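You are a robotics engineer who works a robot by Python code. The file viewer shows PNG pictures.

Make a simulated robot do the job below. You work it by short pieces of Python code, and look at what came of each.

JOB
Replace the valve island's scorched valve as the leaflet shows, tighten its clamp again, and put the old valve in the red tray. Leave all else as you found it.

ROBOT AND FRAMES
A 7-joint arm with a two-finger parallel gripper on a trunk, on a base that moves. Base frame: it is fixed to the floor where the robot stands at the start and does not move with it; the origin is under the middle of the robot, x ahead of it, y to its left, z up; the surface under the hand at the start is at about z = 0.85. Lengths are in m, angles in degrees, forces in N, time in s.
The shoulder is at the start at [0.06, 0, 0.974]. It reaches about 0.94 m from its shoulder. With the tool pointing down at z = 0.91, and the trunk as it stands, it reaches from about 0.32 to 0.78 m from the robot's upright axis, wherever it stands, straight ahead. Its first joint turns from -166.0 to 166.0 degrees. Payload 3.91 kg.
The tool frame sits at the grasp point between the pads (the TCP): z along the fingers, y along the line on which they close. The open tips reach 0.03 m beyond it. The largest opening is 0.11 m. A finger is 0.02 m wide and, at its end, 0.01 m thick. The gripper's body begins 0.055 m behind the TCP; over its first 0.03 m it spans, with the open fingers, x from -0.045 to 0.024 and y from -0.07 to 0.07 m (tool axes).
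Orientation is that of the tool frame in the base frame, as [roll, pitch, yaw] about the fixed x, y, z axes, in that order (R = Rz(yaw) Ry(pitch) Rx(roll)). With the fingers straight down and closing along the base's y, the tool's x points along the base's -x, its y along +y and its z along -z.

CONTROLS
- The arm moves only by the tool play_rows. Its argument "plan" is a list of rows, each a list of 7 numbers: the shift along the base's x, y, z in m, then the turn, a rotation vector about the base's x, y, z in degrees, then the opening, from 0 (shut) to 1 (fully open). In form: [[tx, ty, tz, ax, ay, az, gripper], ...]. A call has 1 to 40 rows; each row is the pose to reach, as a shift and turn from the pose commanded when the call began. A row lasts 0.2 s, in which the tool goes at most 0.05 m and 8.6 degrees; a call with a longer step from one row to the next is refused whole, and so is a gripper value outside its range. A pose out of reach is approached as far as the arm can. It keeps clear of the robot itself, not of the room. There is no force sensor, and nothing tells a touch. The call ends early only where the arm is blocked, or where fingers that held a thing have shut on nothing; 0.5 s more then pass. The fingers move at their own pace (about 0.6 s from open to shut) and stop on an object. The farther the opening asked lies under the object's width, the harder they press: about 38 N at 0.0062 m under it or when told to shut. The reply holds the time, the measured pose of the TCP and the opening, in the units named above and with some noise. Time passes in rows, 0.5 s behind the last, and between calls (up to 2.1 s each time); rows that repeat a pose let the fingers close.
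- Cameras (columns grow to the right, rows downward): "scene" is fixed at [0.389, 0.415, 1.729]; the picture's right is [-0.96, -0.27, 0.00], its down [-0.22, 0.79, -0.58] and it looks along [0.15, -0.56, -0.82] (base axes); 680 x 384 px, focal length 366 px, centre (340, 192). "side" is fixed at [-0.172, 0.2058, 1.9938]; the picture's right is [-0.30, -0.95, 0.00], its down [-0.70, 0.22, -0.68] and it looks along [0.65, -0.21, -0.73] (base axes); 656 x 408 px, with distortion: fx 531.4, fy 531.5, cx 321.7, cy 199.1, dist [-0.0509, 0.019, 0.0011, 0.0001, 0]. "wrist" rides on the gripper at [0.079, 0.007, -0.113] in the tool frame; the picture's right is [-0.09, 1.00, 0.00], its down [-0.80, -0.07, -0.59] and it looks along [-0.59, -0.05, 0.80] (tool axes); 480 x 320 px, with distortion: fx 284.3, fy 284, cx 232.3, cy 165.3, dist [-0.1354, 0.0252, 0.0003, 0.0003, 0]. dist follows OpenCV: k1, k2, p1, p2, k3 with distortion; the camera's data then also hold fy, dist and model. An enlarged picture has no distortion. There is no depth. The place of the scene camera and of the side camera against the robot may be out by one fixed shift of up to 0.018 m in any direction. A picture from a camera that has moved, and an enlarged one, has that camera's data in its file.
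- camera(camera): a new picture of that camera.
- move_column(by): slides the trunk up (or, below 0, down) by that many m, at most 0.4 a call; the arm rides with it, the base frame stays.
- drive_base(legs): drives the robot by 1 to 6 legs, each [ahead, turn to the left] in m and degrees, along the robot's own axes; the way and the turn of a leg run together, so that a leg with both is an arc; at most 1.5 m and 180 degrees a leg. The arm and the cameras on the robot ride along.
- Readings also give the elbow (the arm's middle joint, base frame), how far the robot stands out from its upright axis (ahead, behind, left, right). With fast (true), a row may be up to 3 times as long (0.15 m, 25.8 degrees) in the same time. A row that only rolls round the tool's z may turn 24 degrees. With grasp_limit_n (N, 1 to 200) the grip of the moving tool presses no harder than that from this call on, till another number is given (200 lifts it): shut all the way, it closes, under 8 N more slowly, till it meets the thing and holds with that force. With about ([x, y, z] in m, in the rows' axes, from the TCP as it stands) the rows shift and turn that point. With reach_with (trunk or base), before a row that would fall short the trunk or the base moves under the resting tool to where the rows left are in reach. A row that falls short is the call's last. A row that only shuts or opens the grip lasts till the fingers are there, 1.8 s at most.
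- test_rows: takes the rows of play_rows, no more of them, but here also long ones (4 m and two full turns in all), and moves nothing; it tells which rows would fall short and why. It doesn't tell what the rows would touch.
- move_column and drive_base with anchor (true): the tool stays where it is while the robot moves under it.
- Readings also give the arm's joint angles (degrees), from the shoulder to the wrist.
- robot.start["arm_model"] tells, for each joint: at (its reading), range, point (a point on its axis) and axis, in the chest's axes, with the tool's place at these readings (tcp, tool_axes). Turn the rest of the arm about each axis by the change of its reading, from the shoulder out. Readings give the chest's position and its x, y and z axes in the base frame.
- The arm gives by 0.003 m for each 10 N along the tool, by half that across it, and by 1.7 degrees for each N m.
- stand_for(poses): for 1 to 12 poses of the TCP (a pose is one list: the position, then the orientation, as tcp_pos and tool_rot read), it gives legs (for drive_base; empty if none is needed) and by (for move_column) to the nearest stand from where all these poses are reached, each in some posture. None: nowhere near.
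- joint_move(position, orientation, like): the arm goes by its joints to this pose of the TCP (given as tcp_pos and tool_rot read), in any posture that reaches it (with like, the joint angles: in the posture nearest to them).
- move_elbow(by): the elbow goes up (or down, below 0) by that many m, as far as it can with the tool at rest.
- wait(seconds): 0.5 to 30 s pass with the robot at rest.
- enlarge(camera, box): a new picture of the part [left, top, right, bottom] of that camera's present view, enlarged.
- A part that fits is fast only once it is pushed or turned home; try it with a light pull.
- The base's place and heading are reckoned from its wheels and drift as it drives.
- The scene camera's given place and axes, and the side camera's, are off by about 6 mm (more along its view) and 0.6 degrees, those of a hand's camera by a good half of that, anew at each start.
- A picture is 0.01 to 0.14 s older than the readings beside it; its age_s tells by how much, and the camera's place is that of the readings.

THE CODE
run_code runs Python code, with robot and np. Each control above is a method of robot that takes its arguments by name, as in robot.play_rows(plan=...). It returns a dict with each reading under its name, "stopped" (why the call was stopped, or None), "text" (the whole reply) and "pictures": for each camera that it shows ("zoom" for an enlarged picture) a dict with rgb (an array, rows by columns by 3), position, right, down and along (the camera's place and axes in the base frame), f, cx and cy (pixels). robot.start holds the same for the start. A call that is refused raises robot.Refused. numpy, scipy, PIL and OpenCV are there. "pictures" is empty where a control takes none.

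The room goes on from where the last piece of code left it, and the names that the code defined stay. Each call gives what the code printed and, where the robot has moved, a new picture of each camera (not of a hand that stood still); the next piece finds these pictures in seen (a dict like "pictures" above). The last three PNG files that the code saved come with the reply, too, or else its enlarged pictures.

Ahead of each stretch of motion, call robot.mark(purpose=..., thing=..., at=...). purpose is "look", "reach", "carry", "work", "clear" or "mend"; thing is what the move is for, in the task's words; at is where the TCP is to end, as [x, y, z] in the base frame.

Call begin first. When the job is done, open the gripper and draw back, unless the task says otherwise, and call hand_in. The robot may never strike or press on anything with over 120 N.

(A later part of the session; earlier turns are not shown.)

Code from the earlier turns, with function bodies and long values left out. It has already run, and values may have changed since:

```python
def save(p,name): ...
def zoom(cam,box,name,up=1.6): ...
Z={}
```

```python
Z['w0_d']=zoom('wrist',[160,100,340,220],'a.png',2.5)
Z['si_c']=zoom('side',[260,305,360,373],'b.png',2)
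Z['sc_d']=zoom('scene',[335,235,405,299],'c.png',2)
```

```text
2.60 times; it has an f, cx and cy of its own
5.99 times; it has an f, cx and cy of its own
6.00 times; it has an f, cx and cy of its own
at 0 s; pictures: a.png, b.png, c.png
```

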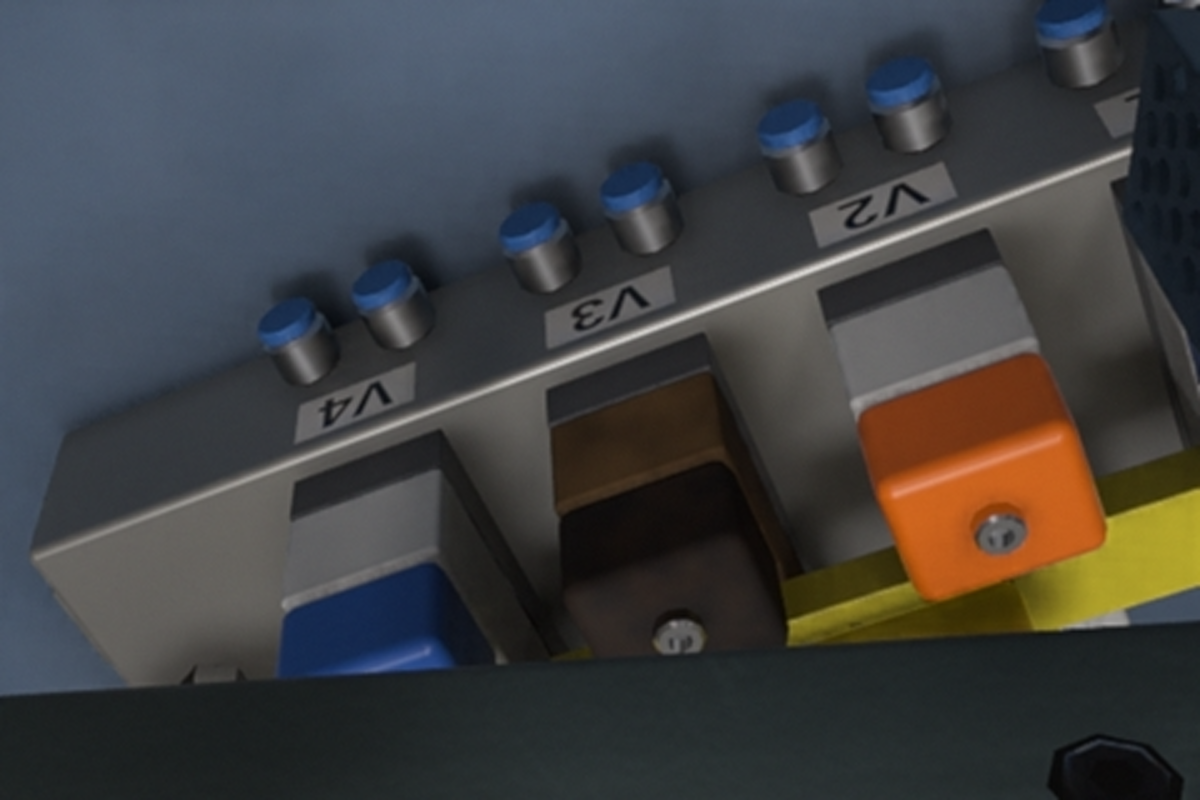

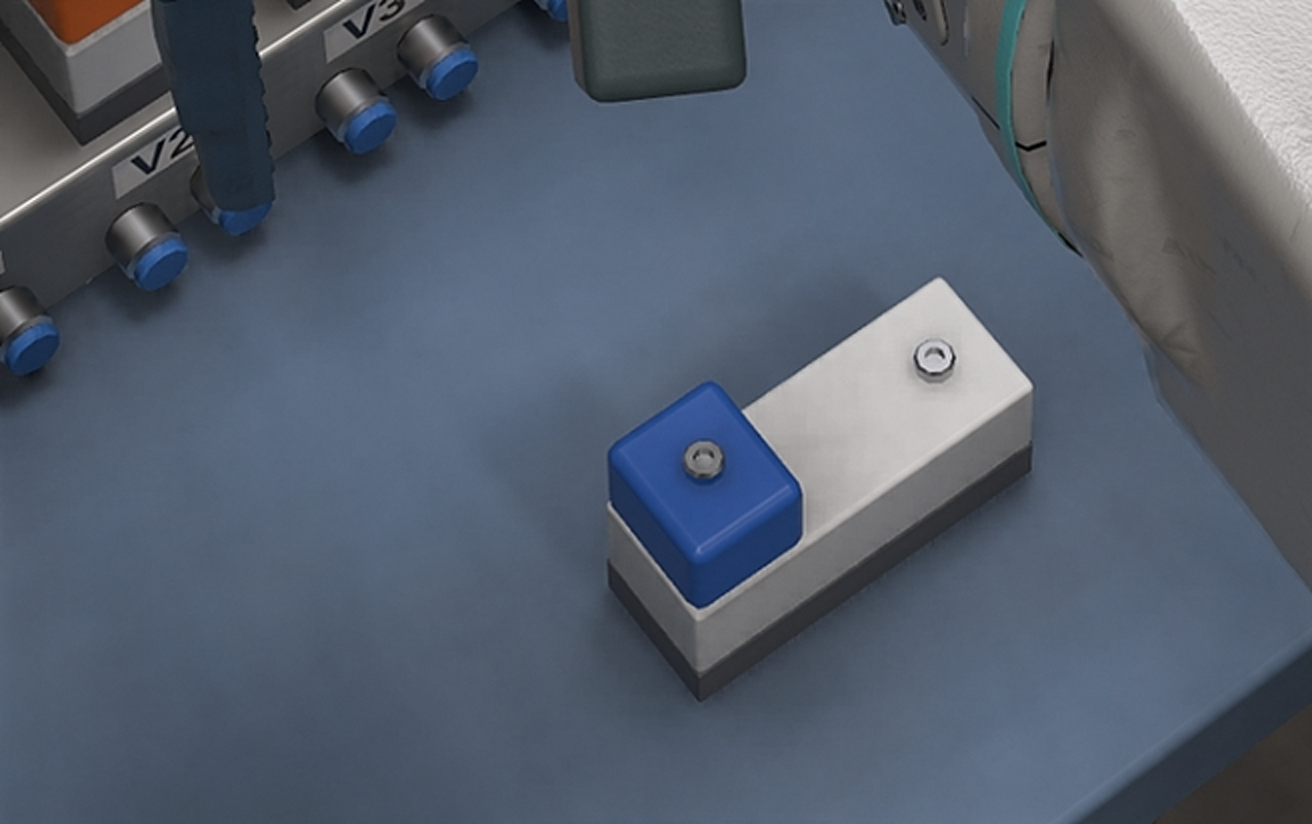

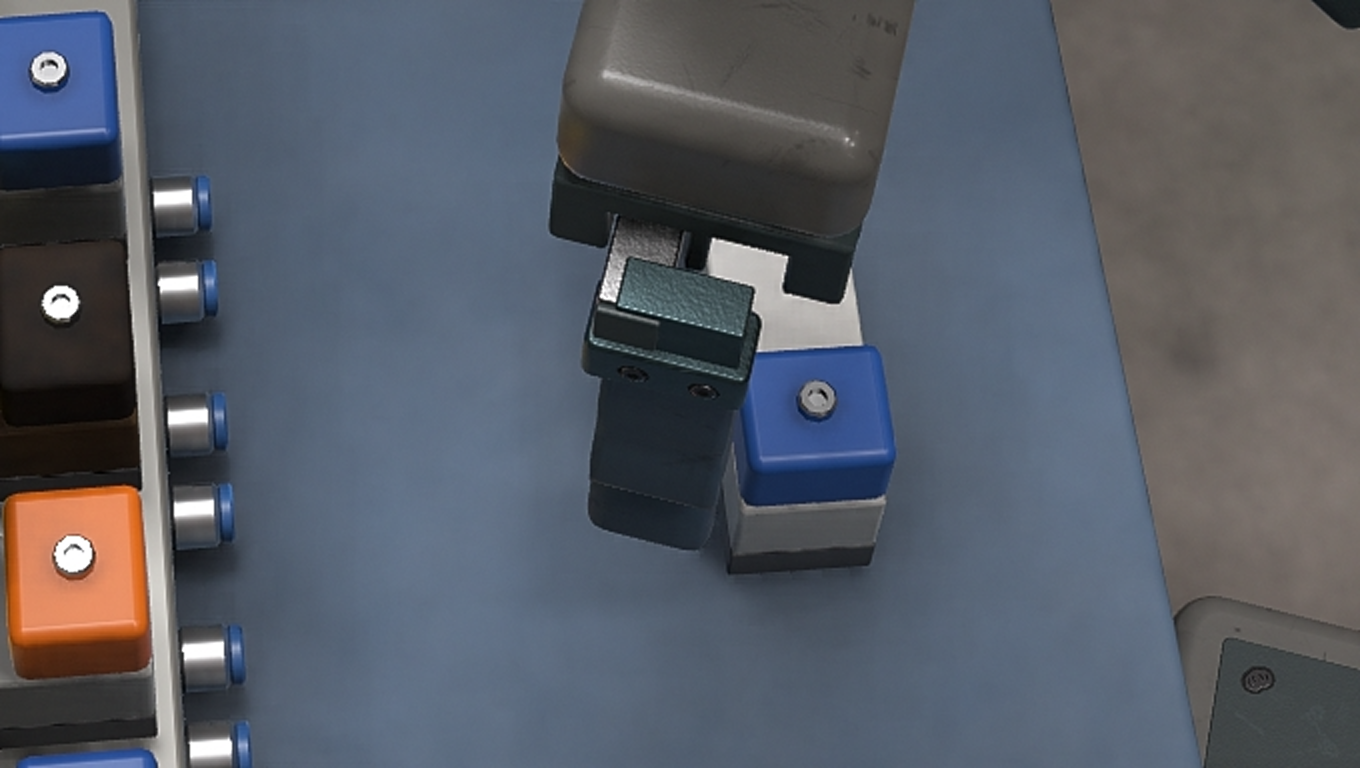

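```python
from scipy.spatial.transform import Rotation as Rot
from scipy.optimize import least_squares
np.set_printoptions(precision=4,suppress=True,linewidth=160)
UP={'sc_a':2,'sc_b':2,'sc_c':2,'sc_d':2,'si_a':2,'si_b':2,'si_c':2,'w0':3,'w0_a':2.5,'w0_b':2.5,'w0_c':2.5,'w0_d':2.5}
OBS=[]
def ob(k,**pts):
    for n,p in pts.items(): OBS.append((k,n,p[0],p[1]))
ob('sc_a',nutB=(622,152),c4=(769,392),r4=(504,462),c3=(780,626),r3=(507,694))
ob('sc_b',c2=(793,277),r2=(510,343),c1=(807,548),r1=(514,610))
ob('sc_c',nutA=(662.5,295),tab=(703,599),brass=(1311,634),cornA=(937,463),cornAr=(444,503))
ob('sc_d',bc=(816,398))
ob('si_a',nutA=(316,369),c1=(643,338),r1=(509,203),c2=(868,197),r2=(728,71),tab=(261,711),cornA=(413,763),cornAr=(183,436))
ob('si_b',brass=(1003,736),gr=(294,171),gc=(338,350),gb1=(343,582),gb2=(494,519),gt1=(209,158),gt2=(356,100))
ob('si_c',bc=(704,456),br=(935,356))
ob('w0_a',bc=(736,347),br=(367,489))
ob('w0_b',brass=(647,211))
ob('w0_c',nutA=(690,661),gr=(1102,500),cornA=(537,140),gb1=(974,66),gb2=(1168,29),gt1=(973,562),gt2=(1154,536))
ob('w0_d',c2=(1001,535),c3=(680,638),cornB=(34,556))
ob('sc_a',cornB=(848,234))
def camtype(k): return {'sc':0,'si':1}.get(k[:2],2)
CP=np.zeros((3,6))
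def campose(z,t,cp=None):
    cp=CP if cp is None else cp
    R=np.array([z['right'],z['down'],z['along']]).T
    u,s,vt=np.linalg.svd(R); R=u@vt
    p=np.array(z['position'])+(R@cp[t,3:] if t==2 else cp[t,3:])
    return p,R@Rot.from_rotvec(cp[t,:3]).as_matrix()
def proj(k,P,cp=None,z=None):
    z=Z[k] if z is None else z
    p,R=campose(z,camtype(k),cp); q=(np.asarray(P)-p)@R
    return np.stack([z['f']*q[...,0]/q[...,2]+z['cx'],z['f']*q[...,1]/q[...,2]+z['cy']],-1)*UP[k]
def ray(k,X,Y):
    z=Z[k]; p,R=campose(z,camtype(k))
    d=R@np.array([(X/UP[k]-z['cx'])/z['f'],(Y/UP[k]-z['cy'])/z['f'],1]); return p,d/np.linalg.norm(d)
def atz(k,X,Y,h):
    p,d=ray(k,X,Y); return p+d*(h-p[2])/d[2]
def tri(obs):
    A=np.zeros((3,3));b=np.zeros(3)
    for k,X,Y in obs:
        p,d=ray(k,X,Y);M=np.eye(3)-np.outer(d,d);A+=M;b+=M@p
    return np.linalg.solve(A,b)
SAMEZ=[['c1','c2','c3','c4'],['r1','r2','r3','r4'],['nutA','nutB'],['cornA','cornAr','cornB'],['gc','bc'],['gr','br'],['gb1','gb2'],['gt1','gt2']]
FIX={}
def ba(verbose=True):
    global CP,PT
    names=sorted({o[1] for o in OBS})
    x0=[]
    for n in names:
        oo=[(o[0],o[2],o[3]) for o in OBS if o[1]==n]
        x0.append(FIX[n][0] if n in FIX else (tri(oo) if len({tuple(Z[o[0]]['position']) for o in oo})>1 else atz(*oo[0],0.9)))
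    def res(x):
        cp=x[:18].reshape(3,6);P=dict(zip(names,x[18:].reshape(-1,3)));r=[]
        for k,n,X,Y in OBS:
            d=np.linalg.norm(P[n]-Z[k]['position'])
            r+=list((proj(k,P[n],cp)-[X,Y])/UP[k]/Z[k]['f']*d/(0.0005 if camtype(k)==2 else 0.0003))
        for t in range(3):
            r+=list(cp[t,:3]/np.radians(0.5 if t<2 else 0.3));r+=list(cp[t,3:]/(0.010 if t<2 else 0.003))
        for g in SAMEZ:
            g=[n for n in g if n in P]
            for n in g[1:]: r.append((P[n][2]-P[g[0]][2])/0.0002)
        for n,(p,s) in FIX.items():
            if n in P: r+=list((P[n]-p)/s)
        return np.array(r)
    s=least_squares(res,np.r_[CP.ravel(),np.ravel(x0)],x_scale=0.001)
    CP=s.x[:18].reshape(3,6);PT=dict(zip(names,s.x[18:].reshape(-1,3)))
    cov=np.linalg.pinv(s.jac.T@s.jac);sd=np.sqrt(np.diag(cov))
    if verbose:
        print('cost',s.cost,len(s.fun));print(np.degrees(CP[:,:3]),CP[:,3:])
        for i,n in enumerate(names): print(n,PT[n],sd[18+3*i:21+3*i])
        for i,o in enumerate(OBS):
            if np.abs(s.fun[2*i:2*i+2]).max()>2: print('big',o,s.fun[2*i:2*i+2])
ba()
```

```text
cost 2902.8737979536113 123
[[ 1.0362  1.8826  0.3239]
 [ 0.484   2.3483 -0.343 ]
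 [-0.0038  0.9614  0.2356]] [[-0.0709 -0.2263 -0.1844]
 [ 0.2049 -0.1074 -0.3102]
 [-0.0687  0.0222 -0.1084]]
bc [ 0.3055 -0.0064  1.1358] [0.0028 0.0028 0.0032]
br [ 0.3138 -0.0329  1.1254] [0.0028 0.003  0.0033]
brass [0.306  0.0932 1.115 ] [0.0028 0.0024 0.0033]
c1 [0.3624 0.0598 1.1544] [0.0029 0.0025 0.0031]
c2 [0.3708 0.0355 1.1545] [0.0029 0.0026 0.0031]
c3 [0.3789 0.0111 1.1544] [0.0029 0.0027 0.0031]
c4 [ 0.3871 -0.0132  1.1544] [0.003  0.0029 0.0031]
cornA [0.3425 0.0892 1.1237] [0.0028 0.0024 0.0033]
cornAr [0.3846 0.1035 1.1236] [0.003  0.0024 0.0033]
cornB [ 0.3895 -0.0499  1.1238] [0.0031 0.0032 0.0033]
gb1 [0.3455 0.1493 1.1062] [0.0029 0.0024 0.0034]
gb2 [0.3462 0.1357 1.107 ] [0.0029 0.0024 0.0033]
gc [0.3524 0.1445 1.1358] [0.003  0.0024 0.0032]
gr [0.379  0.1466 1.1254] [0.003  0.0024 0.0033]
gt1 [0.3846 0.1537 1.1236] [0.003  0.0024 0.0033]
gt2 [0.3851 0.1404 1.1244] [0.003  0.0024 0.0033]
nutA [0.3667 0.0898 1.1572] [0.0029 0.0024 0.0031]
nutB [ 0.409  -0.0348  1.1572] [0.0031 0.0031 0.0031]
r1 [0.3882 0.0681 1.1431] [0.003  0.0025 0.0032]
r2 [0.3966 0.0439 1.1431] [0.003  0.0026 0.0032]
r3 [0.4047 0.0198 1.1431] [0.0031 0.0027 0.0032]
r4 [ 0.4129 -0.0044  1.1431] [0.0031 0.0029 0.0032]
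tab [0.3615 0.1022 1.1075] [0.0029 0.0024 0.0035]
big ('si_b', 'gb1', 343, 582) [ 3.639  -3.4563]
big ('si_b', 'gb2', 494, 519) [-2.2103  2.8512]
big ('si_b', 'gt1', 209, 158) [ 3.9386 -3.2679]
big ('si_b', 'gt2', 356, 100) [-2.4571  3.2599]
big ('w0_a', 'br', 367, 489) [-2.7229 -0.1504]
big ('w0_c', 'gb1', 974, 66) [17.9798 -3.0701]
big ('w0_c', 'gb2', 1168, 29) [-17.2495   3.0464]
big ('w0_c', 'gt1', 973, 562) [18.3692 -2.4214]
big ('w0_c', 'gt2', 1154, 536) [-17.4995   2.6961]
big ('w0_d', 'cornB', 34, 556) [-4.9925  0.0471]
at 0 s; pictures: none, as the robot has not moved
```

```python
sw={'gb1':'gb2','gb2':'gb1','gt1':'gt2','gt2':'gt1'}
OBS=[(k,sw.get(n,n) if k=='w0_c' else n,X,Y) for k,n,X,Y in OBS]
CP=np.zeros((3,6)); ba()
d=PT['nutA']-PT['nutB'];print(np.linalg.norm(d),np.degrees(np.arctan2(d[1],d[0])))
```

```text
cost 6.9393624888590315 123
[[-0.0706  0.2857  0.3533]
 [ 0.2313  0.0046  0.2036]
 [ 0.0186  0.272  -0.0554]] [[ 0.0004 -0.001   0.0007]
 [ 0.0044 -0.0031  0.0022]
 [ 0.0003 -0.0005 -0.0002]]
bc [0.3843 0.0457 0.9066] [0.0032 0.003  0.0044]
br [ 0.4014 -0.0059  0.8856] [0.0032 0.0032 0.0046]
brass [0.383  0.2447 0.8697] [0.0033 0.0032 0.0046]
c1 [0.4951 0.1777 0.9474] [0.0035 0.0031 0.0041]
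c2 [0.5122 0.1299 0.9475] [0.0036 0.003  0.0041]
c3 [0.5292 0.0822 0.9474] [0.0037 0.0031 0.0041]
c4 [0.546  0.0344 0.9474] [0.0038 0.0032 0.0041]
cornA [0.4555 0.2374 0.8875] [0.0034 0.0032 0.0045]
cornAr [0.5394 0.2672 0.8875] [0.0039 0.0034 0.0045]
cornB [ 0.5526 -0.0362  0.8875] [0.004  0.0035 0.0045]
gb1 [0.4632 0.3608 0.8482] [0.0037 0.0038 0.0049]
gb2 [0.4671 0.3314 0.8482] [0.0037 0.0037 0.0049]
gc [0.4781 0.348  0.9066] [0.0038 0.0038 0.0044]
gr [0.5317 0.3542 0.8856] [0.0039 0.0038 0.0046]
gt1 [0.5423 0.3703 0.8821] [0.004  0.0039 0.0047]
gt2 [0.546  0.3411 0.8821] [0.004  0.0038 0.0047]
nutA [0.5028 0.2375 0.9548] [0.0036 0.0032 0.0041]
nutB [ 0.5896 -0.0068  0.9548] [0.0041 0.0034 0.0041]
r1 [0.5467 0.1958 0.9256] [0.0038 0.0032 0.0043]
r2 [0.5637 0.1482 0.9256] [0.0039 0.0031 0.0043]
r3 [0.5807 0.1004 0.9256] [0.004  0.0032 0.0043]
r4 [0.5976 0.0529 0.9256] [0.0042 0.0033 0.0043]
tab [0.4933 0.2649 0.856 ] [0.0037 0.0034 0.0049]
0.25918958656285535 109.56836028155614
at 0 s; pictures: none, as the robot has not moved
```

```python
def frame():
    global O,U,V,ANG
    O=(PT['nutA']+PT['nutB'])/2; O=np.r_[O[:2],0]
    U=PT['nutA']-PT['nutB'];U[2]=0;U/=np.linalg.norm(U)   # along island, to the left
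    V=np.array([U[1],-U[0],0])  # to the rear
    ANG=np.degrees(np.arctan2(V[1],V[0]))
frame()
def loc(P): return np.array([(P-O)@V,(P-O)@U,P[2]])
def glob(v,u,z): return O+V*v+U*u+np.array([0,0,z])
print(O,ANG)
for n in PT: print(n,loc(PT[n]))
h=PT['nutA'][2]
print('nut dia',np.linalg.norm(atz('sc_c',574,297,h)-atz('sc_c',752,293,h)),'hole',np.linalg.norm(atz('sc_c',633,295,h)-atz('sc_c',692,295,h)))
print('stud top',loc(tri([('sc_c',665,306),('si_a',322,383)])))
print('bar corner top',loc(tri([('si_a',291,516),('w0_c',711,477),('sc_c',734,415)])),'bottom',loc(tri([('si_a',298,536),('w0_c',675,444),('sc_c',734,427)])))
def vert(k,X,Y,xy):
    p,d=ray(k,X,Y); t=((np.array(xy[:2])-p[:2])@d[:2])/(d[:2]@d[:2]); return p+t*d
dd=Z['si_a']['position']-PT['nutA'];dd[2]=0;dd/=np.linalg.norm(dd)
print('head bottom',vert('si_a',345,476,PT['nutA']+dd*0.016),'head top',vert('si_a',335,438,PT['nutA']+dd*0.016))
print('handle top corner',loc(tri([('si_a',806,65),('sc_b',667,248)])),loc(tri([('si_a',779,38),('sc_b',612,251)])), loc(atz('sc_b',632,6,0.957)))
Z['sc0']=robot.start['pictures']['scene'];UP['sc0']=1
for n,p in dict(leaf1=(246,252),leaf2=(249,380),edge1=(428,380),edge2=(370,75),tray1=(218,176),tray2=(264,188),tray3=(245,227),tray4=(194,209),plate=(315,195),plate2=(367,194)).items():
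    P=atz('sc0',*p,0.875 if 'tray' in n else 0.849); print(n,P,loc(P))
def zm(k,cam,box,name,up):
    Z[k]=zoom(cam,box,name,up);UP[k]=up
zm('sc_t','scene',[185,165,275,240],'a.png',1.5)
zm('si_t','side',[260,170,345,235],'b.png',1.5)
zm('si_g','side',[255,255,345,335],'c.png',2)
```

```text
[0.5462 0.1153 0.    ] 19.568360281556142
bc [-0.1758 -0.0114  0.9066]
br [-0.177  -0.0658  0.8856]
brass [-0.1105  0.1765  0.8697]
c1 [-0.0272  0.0759  0.9474]
c2 [-0.0271  0.0251  0.9475]
c3 [-0.0271 -0.0256  0.9474]
c4 [-0.0273 -0.0762  0.9474]
cornA [-0.0445  0.1453  0.8875]
cornAr [0.0445 0.1453 0.8875]
cornB [-0.0447 -0.145   0.8875]
gb1 [0.0041 0.2591 0.8482]
gb2 [-0.0021  0.23    0.8482]
gc [0.0138 0.242  0.9066]
gr [0.0664 0.2299 0.8856]
gt1 [0.0817 0.2415 0.8821]
gt2 [0.0754 0.2128 0.8821]
nutA [0.     0.1296 0.9548]
nutB [-0.     -0.1296  0.9548]
r1 [0.0275 0.0756 0.9256]
r2 [0.0275 0.025  0.9256]
r3 [ 0.0275 -0.0256  0.9256]
r4 [ 0.0276 -0.0761  0.9256]
tab [0.0003 0.1586 0.856 ]
nut dia 0.030362485785749134 hole 0.01007236311457198
stud top [-0.      0.1296  0.9492]
bar corner top [-0.0103  0.1447  0.932 ] bottom [-0.0099  0.1445  0.9232]
head bottom [0.4868 0.2368 0.9418] head top [0.4868 0.2367 0.9554]
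handle top corner [-0.0048  0.0235  0.9639] [0.0053 0.023  0.9617] [ 0.0006 -0.0277  0.957 ]
leaf1 [0.738  0.0672 0.849 ] [ 0.1647 -0.1096  0.849 ]
leaf2 [0.6104 0.347  0.849 ] [0.1381 0.1968 0.849 ]
edge1 [0.2363 0.2473 0.849 ] [-0.2477  0.2281  0.849 ]
edge2 [ 0.5779 -0.7376  0.849 ] [-0.2558 -0.8143  0.849 ]
tray1 [ 0.9056 -0.129   0.875 ] [ 0.2569 -0.3507  0.875 ]
tray2 [ 0.7585 -0.1232  0.875 ] [ 0.1201 -0.2959  0.875 ]
tray3 [0.7597 0.0101 0.875 ] [ 0.1659 -0.1707  0.875 ]
tray4 [ 0.9188 -0.0064  0.875 ] [ 0.3103 -0.2395  0.875 ]
plate [ 0.6161 -0.1545  0.849 ] [-0.0245 -0.2777  0.849 ]
plate2 [ 0.4698 -0.1972  0.849 ] [-0.1766 -0.2689  0.849 ]
5.12 times; it has an f, cx and cy of its own
6.33 times; it has an f, cx and cy of its own
5.12 times; it has an f, cx and cy of its own
at 0 s; pictures: a.png, b.png, c.png
```

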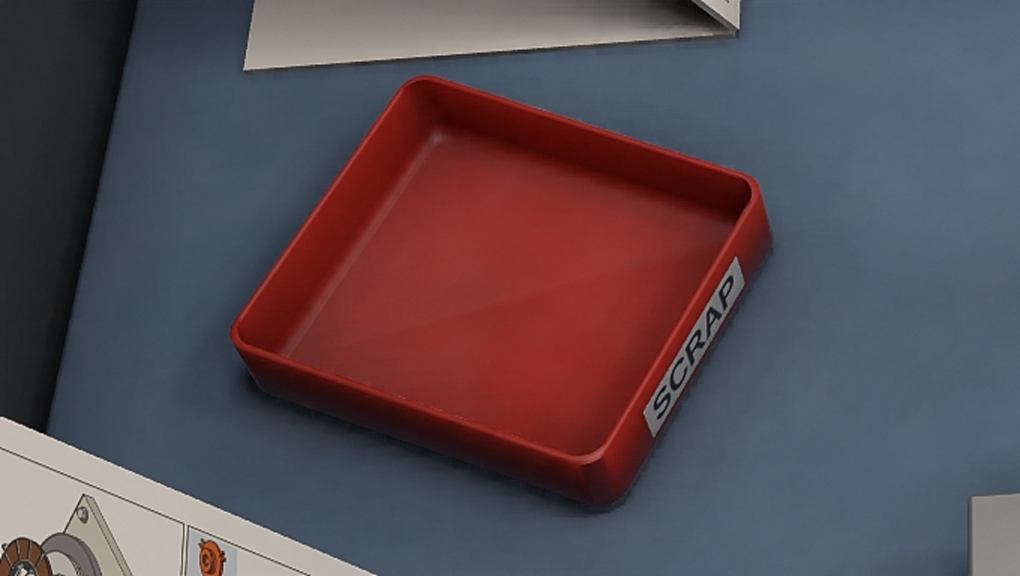

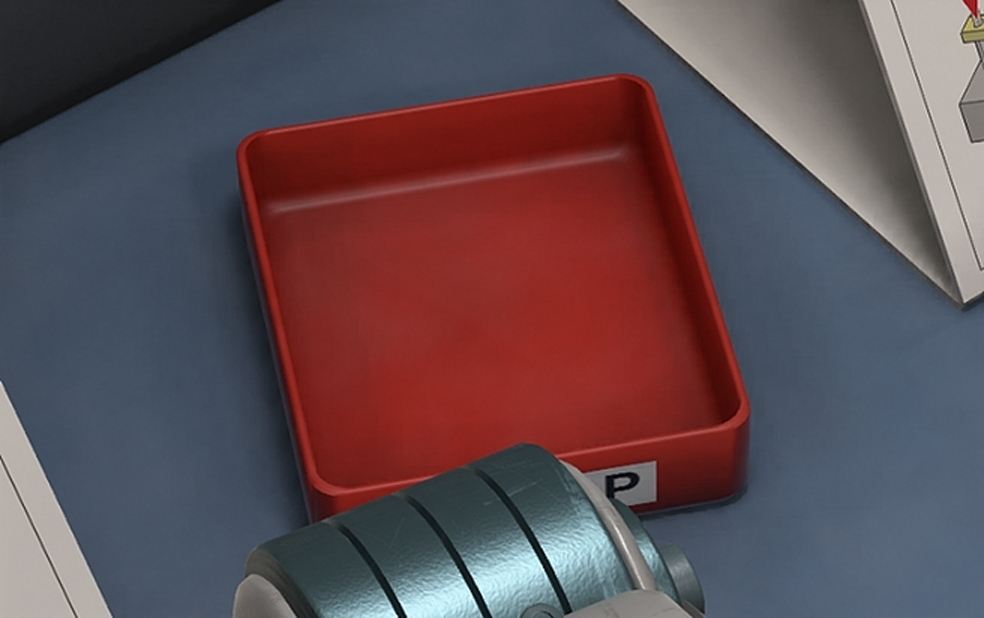

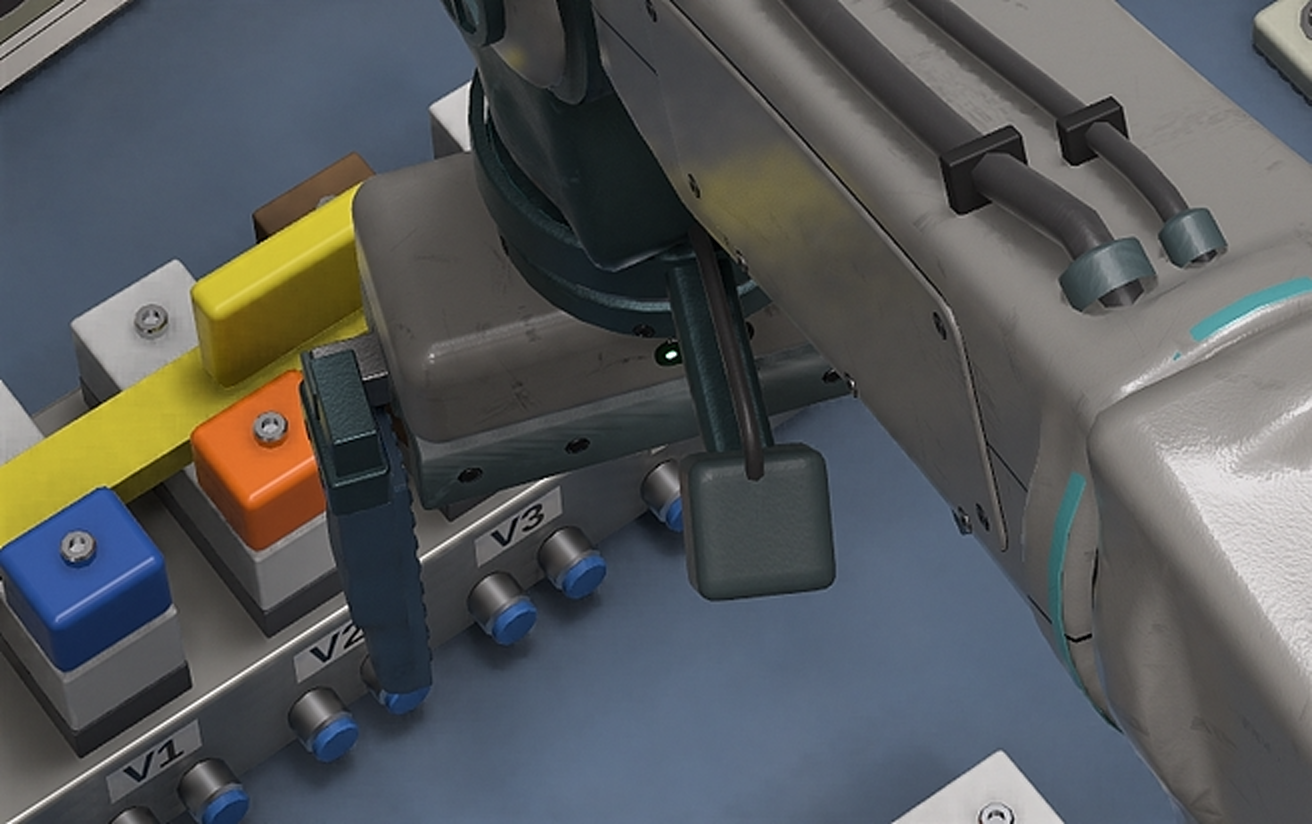

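```python
for i in range(3):
    r=robot.camera(camera='wrist'); print({k:v for k,v in r.items() if k!='pictures'}, r['pictures']['wrist']['position'])
print([k for k in robot.start])
tr=[tri([('sc_t',420,77),('si_t',645,78)]),tri([('sc_t',757,183),('si_t',744,418)]),tri([('sc_t',594,462),('si_t',316,490)]),tri([('sc_t',233,340),('si_t',243,138)])]
print(np.array(tr))
P0=np.array([0.411,0.061,1.046])
for tgt in ([0.79,-0.05,0.895],[0.80,-0.05,0.895],[0.82,-0.05,0.895],[0.80,-0.05,0.96]):
    print(tgt,robot.test_rows(plan=[list(np.array(tgt)-P0)+[0,0,0,1]])['text'])
d=list(np.array([0.5028,0.2375,0.97])-P0)
print(robot.test_rows(plan=[d+[0,0,-135,1],d+[0,0,0,1],d+[0,0,100,1],d+[0,0,190,1]])['text'])
```

```text
{'stopped': None, 'text': 'taken', 'taken': ''} [0.3324 0.0669 1.158 ]
{'stopped': None, 'text': 'taken', 'taken': ''} [0.3324 0.0669 1.158 ]
{'stopped': None, 'text': 'taken', 'taken': ''} [0.3324 0.0669 1.158 ]
['stopped', 'text', 'time', 'tcp_pos', 'tool_rot', 'opening', 'joint angles', 'elbow', 'trunk travel left (down, up)', 'robot x, y, heading', 'stands out', 'chest position', 'chest axes', 'pictures', 'arm_model']
[[ 0.9037 -0.1297  0.8807]
 [ 0.7593 -0.1146  0.8822]
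 [ 0.7674  0.0131  0.8866]
 [ 0.9147 -0.0027  0.8828]]
[0.79, -0.05, 0.895] would fall short: row 1 (row 1: the arm is stretched; short by 0.009 m and 0.0 degrees; the last pose is in reach with the trunk moved by 0.1 m; with reach_with the robot looks for a place from which the rows are in reach)
[0.8, -0.05, 0.895] would fall short: row 1 (row 1: the arm is stretched; short by 0.021 m and 0.0 degrees; no clear posture reaches the last pose from here; it does with the base 0.1 m ahead and 0.0 to the left; it does with the tool turned by [0.0, -30.0, 0.0] degrees about the base axes; with reach_with the robot looks for a place from which the rows are in reach)
[0.82, -0.05, 0.895] would fall short: row 1 (row 1: the arm is stretched; short by 0.044 m and 0.0 degrees; no clear posture reaches the last pose from here; it does with the base 0.1 m ahead and 0.0 to the left; it does with the tool turned by [0.0, -30.0, 0.0] degrees about the base axes; with reach_with the robot looks for a place from which the rows are in reach)
[0.8, -0.05, 0.96] would fall short: row 1 (row 1: the arm is stretched; short by 0.036 m and 0.0 degrees; no clear posture reaches the last pose from here; it does with the base 0.1 m ahead and 0.0 to the left; it does with the tool turned by [0.0, -30.0, 0.0] degrees about the base axes; with reach_with the robot looks for a place from which the rows are in reach)
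every row is in reach
at 0 s; pictures: scene, wrist, side
```

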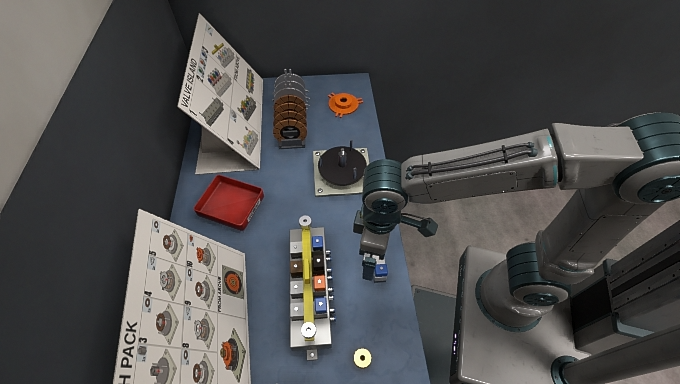

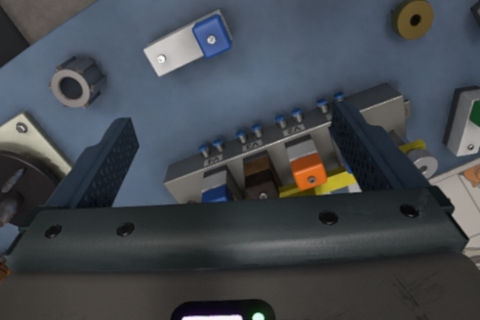

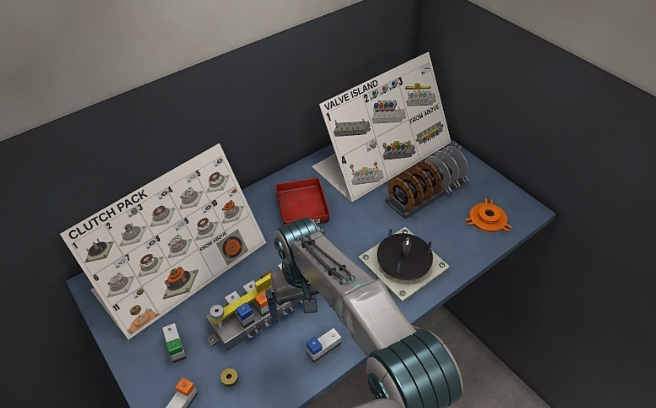

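```python
R0=np.diag([-1.,1,-1])
CUR=np.array([0.4112,0.0608,1.0456,0,0,0.11])  # x y z yaw tilt opening(m)
LOG=[]
def Rof(s): return Rot.from_euler('z',s[3],degrees=True)*Rot.from_euler('y',s[4],degrees=True)
def torows(S):
    rows=[]
    for s in S:
        rv=[0,0,s[3]-CUR[3]] if abs(s[4]-CUR[4])<1e-9 else np.degrees((Rof(s)*Rof(CUR).inv()).as_rotvec())
        rows.append([float(a) for a in [*(s[:3]-CUR[:3]),*rv,min(1,max(0,s[5]/0.11))]])
    return rows
def play(S,**kw):
    global CUR,LAST
    S=np.array(S,float)
    r=robot.play_rows(plan=torows(S),**kw);LAST=r
    CUR=S[-1].copy()
    Rm=Rot.from_euler('xyz',r['tool_rot'],degrees=True)*Rot.from_matrix(R0)
    e=np.degrees((Rm*Rof(CUR).inv()).as_rotvec())
    LOG.append((CUR.copy(),np.array(r['tcp_pos']),e,r['opening']))
    print(len(S),'rows t',r['time'],'cmd',CUR,'\n  err mm',(np.array(r['tcp_pos'])-CUR[:3])*1000,'rot err',e.round(2),'open',r['opening'],'j',r['joint angles'],'stopped',r['stopped'])
    if r['stopped']: print(r['text'])
    return r
def path(way,vt=0.04,vr=20,start=None,ramp=2.0,blend=0.35):
    # flowing path through way points (x,y,z,yaw,tilt,opening[,speed]); corners rounded
    s0=CUR if start is None else start
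    W=[np.array(s0[:6],float)]+[np.array(w[:6],float) for w in way]
    T=[0]
    for i,w in enumerate(way):
        a,b=W[i],W[i+1];v=w[6] if len(w)>6 else vt
        tilt=abs(a[4])>1e-6 or abs(b[4])>1e-6
        T.append(T[-1]+max(np.linalg.norm(b[:3]-a[:3])/v,np.hypot(b[3]-a[3],b[4]-a[4])/(8 if tilt else vr),abs(b[5]-a[5])/0.04,0.3))
    W=np.array(W);dt=0.01
    n=int(np.ceil(T[-1]+ramp));sc=(n-ramp)/T[-1];T=np.array(T)*sc
    t=np.arange(-ramp,n+dt,dt)
    X=np.stack([np.interp(t,T,W[:,j]) for j in range(6)],1)
    m=int(ramp/dt);k=np.hanning(m+2)[1:-1];k/=k.sum()
    S=[(X[int(round(i/dt)):int(round(i/dt))+m]*k[:,None]).sum(0) for i in range(1,n+1)]
    S=np.array(S);S[-1]=W[-1]
    for j in range(6):
        if np.ptp(W[:,j])==0:S[:,j]=W[0,j]
    return S
A=PT['nutA']
robot.mark(purpose='reach',thing='left thumb nut of the clamp',at=[float(A[0]),float(A[1]),0.969])
S=path([[A[0]-0.01,A[1]-0.02,1.035,-120,0,0.055],[A[0],A[1],1.005,-132,0,0.05,0.02]],vt=0.035)
try: play(S)
except robot.Refused as e: print(e)
```

```text
row 2 steps farther than a row can; nothing moved
at 0 s; pictures: scene, wrist, side
```

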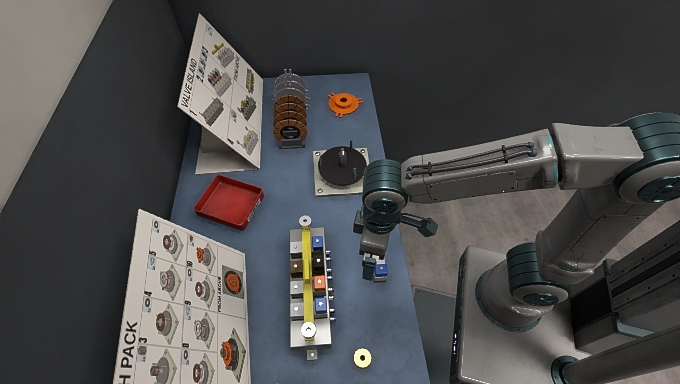

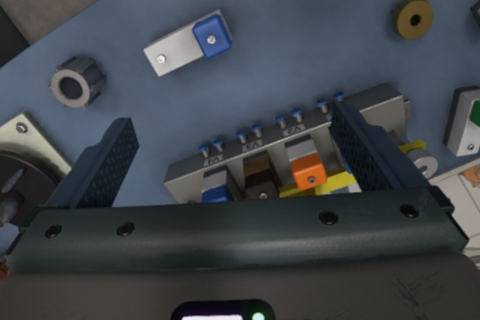

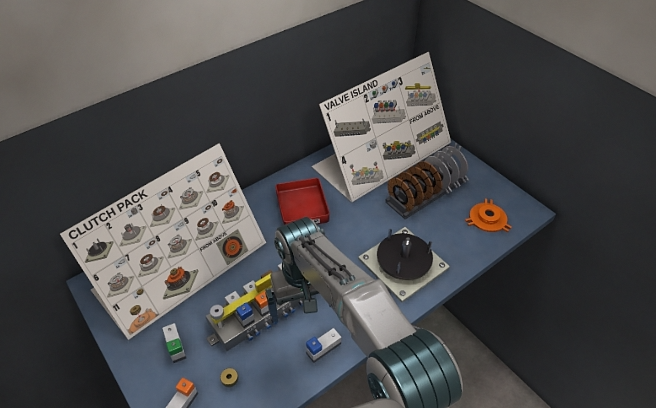

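```python
path.__defaults__=(0.04,8.4,None,2.0,0.35)
S=path([[A[0]-0.005,A[1]-0.01,1.03,-115,0,0.055],[A[0],A[1],1.005,-132,0,0.05,0.02]],vt=0.035)
play(S)
zm('w1','wrist',[0,0,480,320],'a.png',3)
zm('w1_a','wrist',[150,60,330,180],'b.png',2.5)
```

```text
18 rows t 4.0 cmd [   0.5028    0.2375    1.005  -132.        0.        0.05  ] 
  err mm [ 0.0427 -0.0569 -1.    ] rot err [-0.22  0.06  0.  ] open 0.0522 j [-27.0, 20.3, 1.7, 93.6, -0.8, 66.2, 161.0] stopped None
0.86 times; it has an f, cx and cy of its own
2.58 times; it has an f, cx and cy of its own
at 4 s; pictures: scene, wrist, side, a.png, b.png
```

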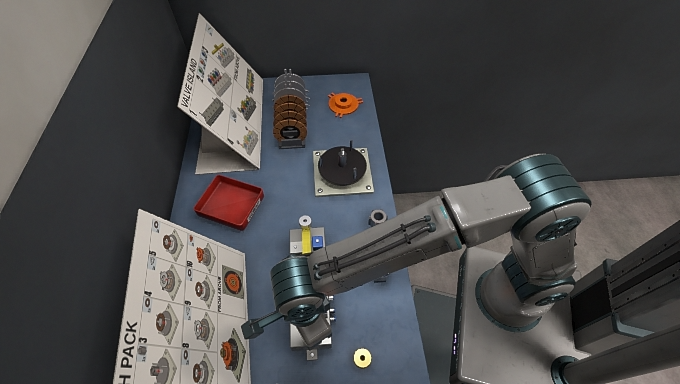

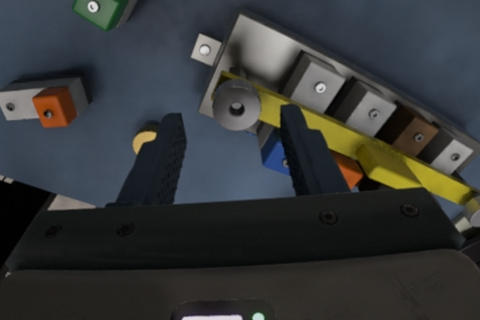

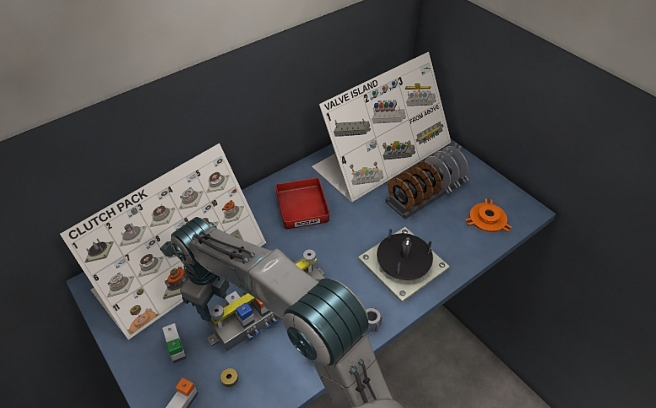

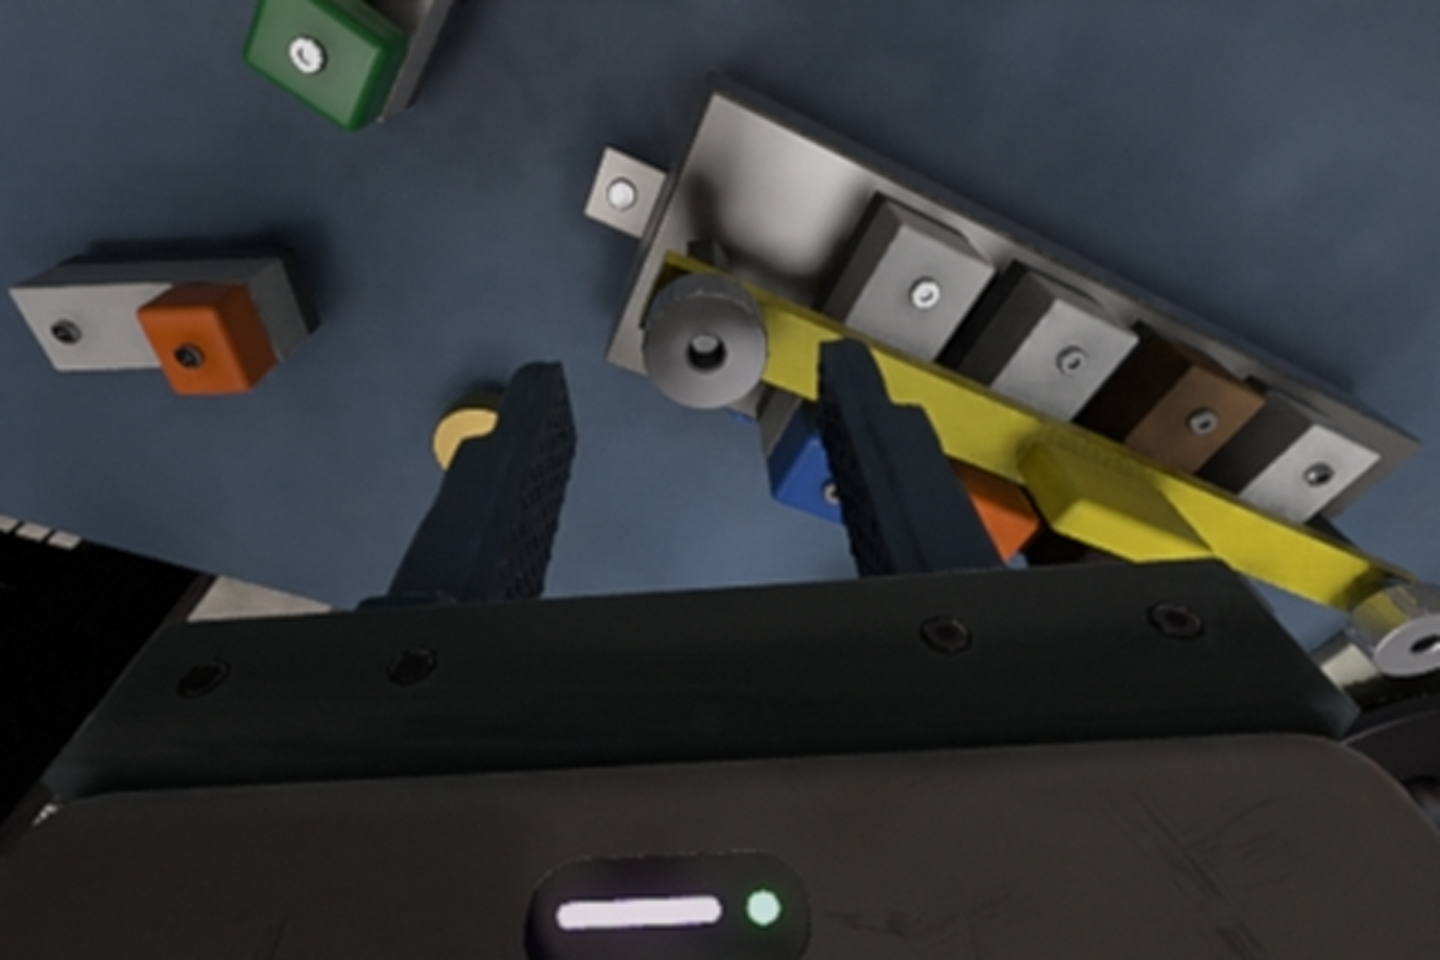

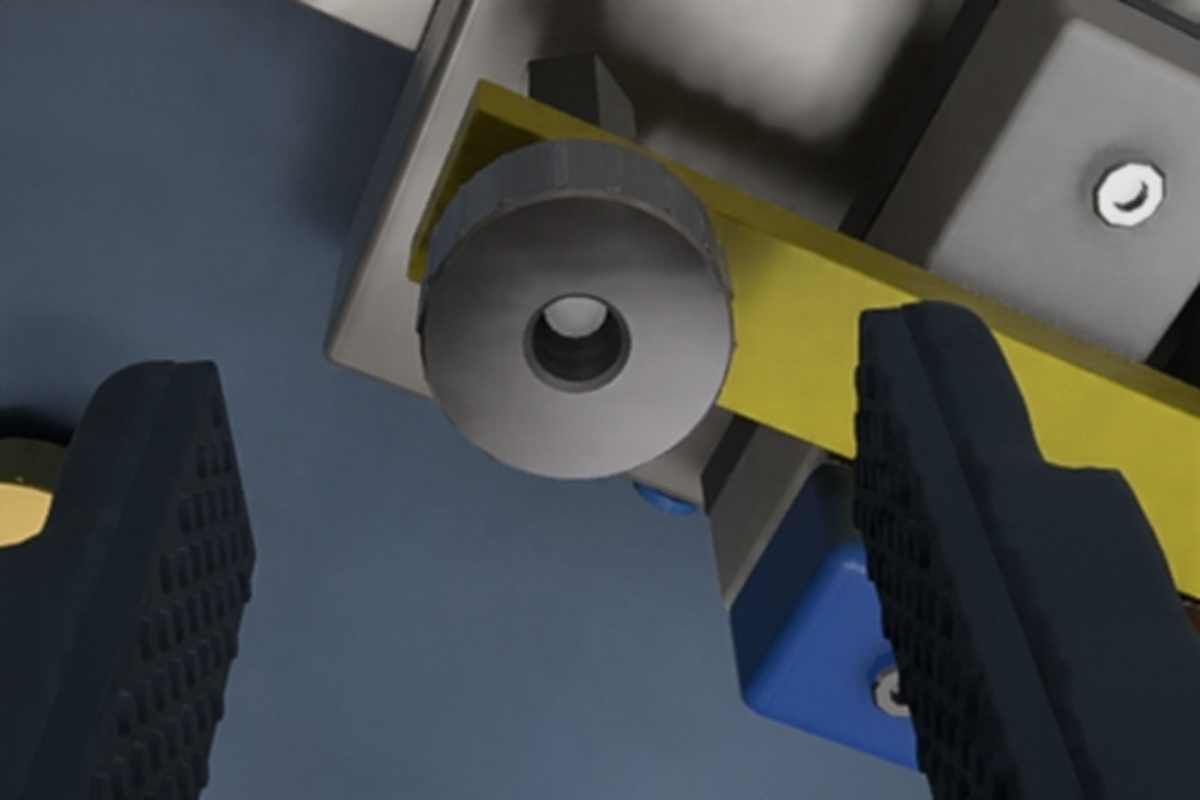

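```python
zm('w1_b','wrist',[290,60,480,200],'a.png',2.5)
zm('w1_c','wrist',[60,0,260,130],'b.png',2.5)
zm('si_d','side',[195,245,330,345],'c.png',2)
for n in ['nutA','r1']: print(n,proj('w1_a',PT[n]))
```

```text
2.01 times; it has an f, cx and cy of its own
2.16 times; it has an f, cx and cy of its own
4.08 times; it has an f, cx and cy of its own
nutA [530.3694 372.1074]
r1 [1086.8266  219.2861]
at 4 s; pictures: a.png, b.png, c.png
```

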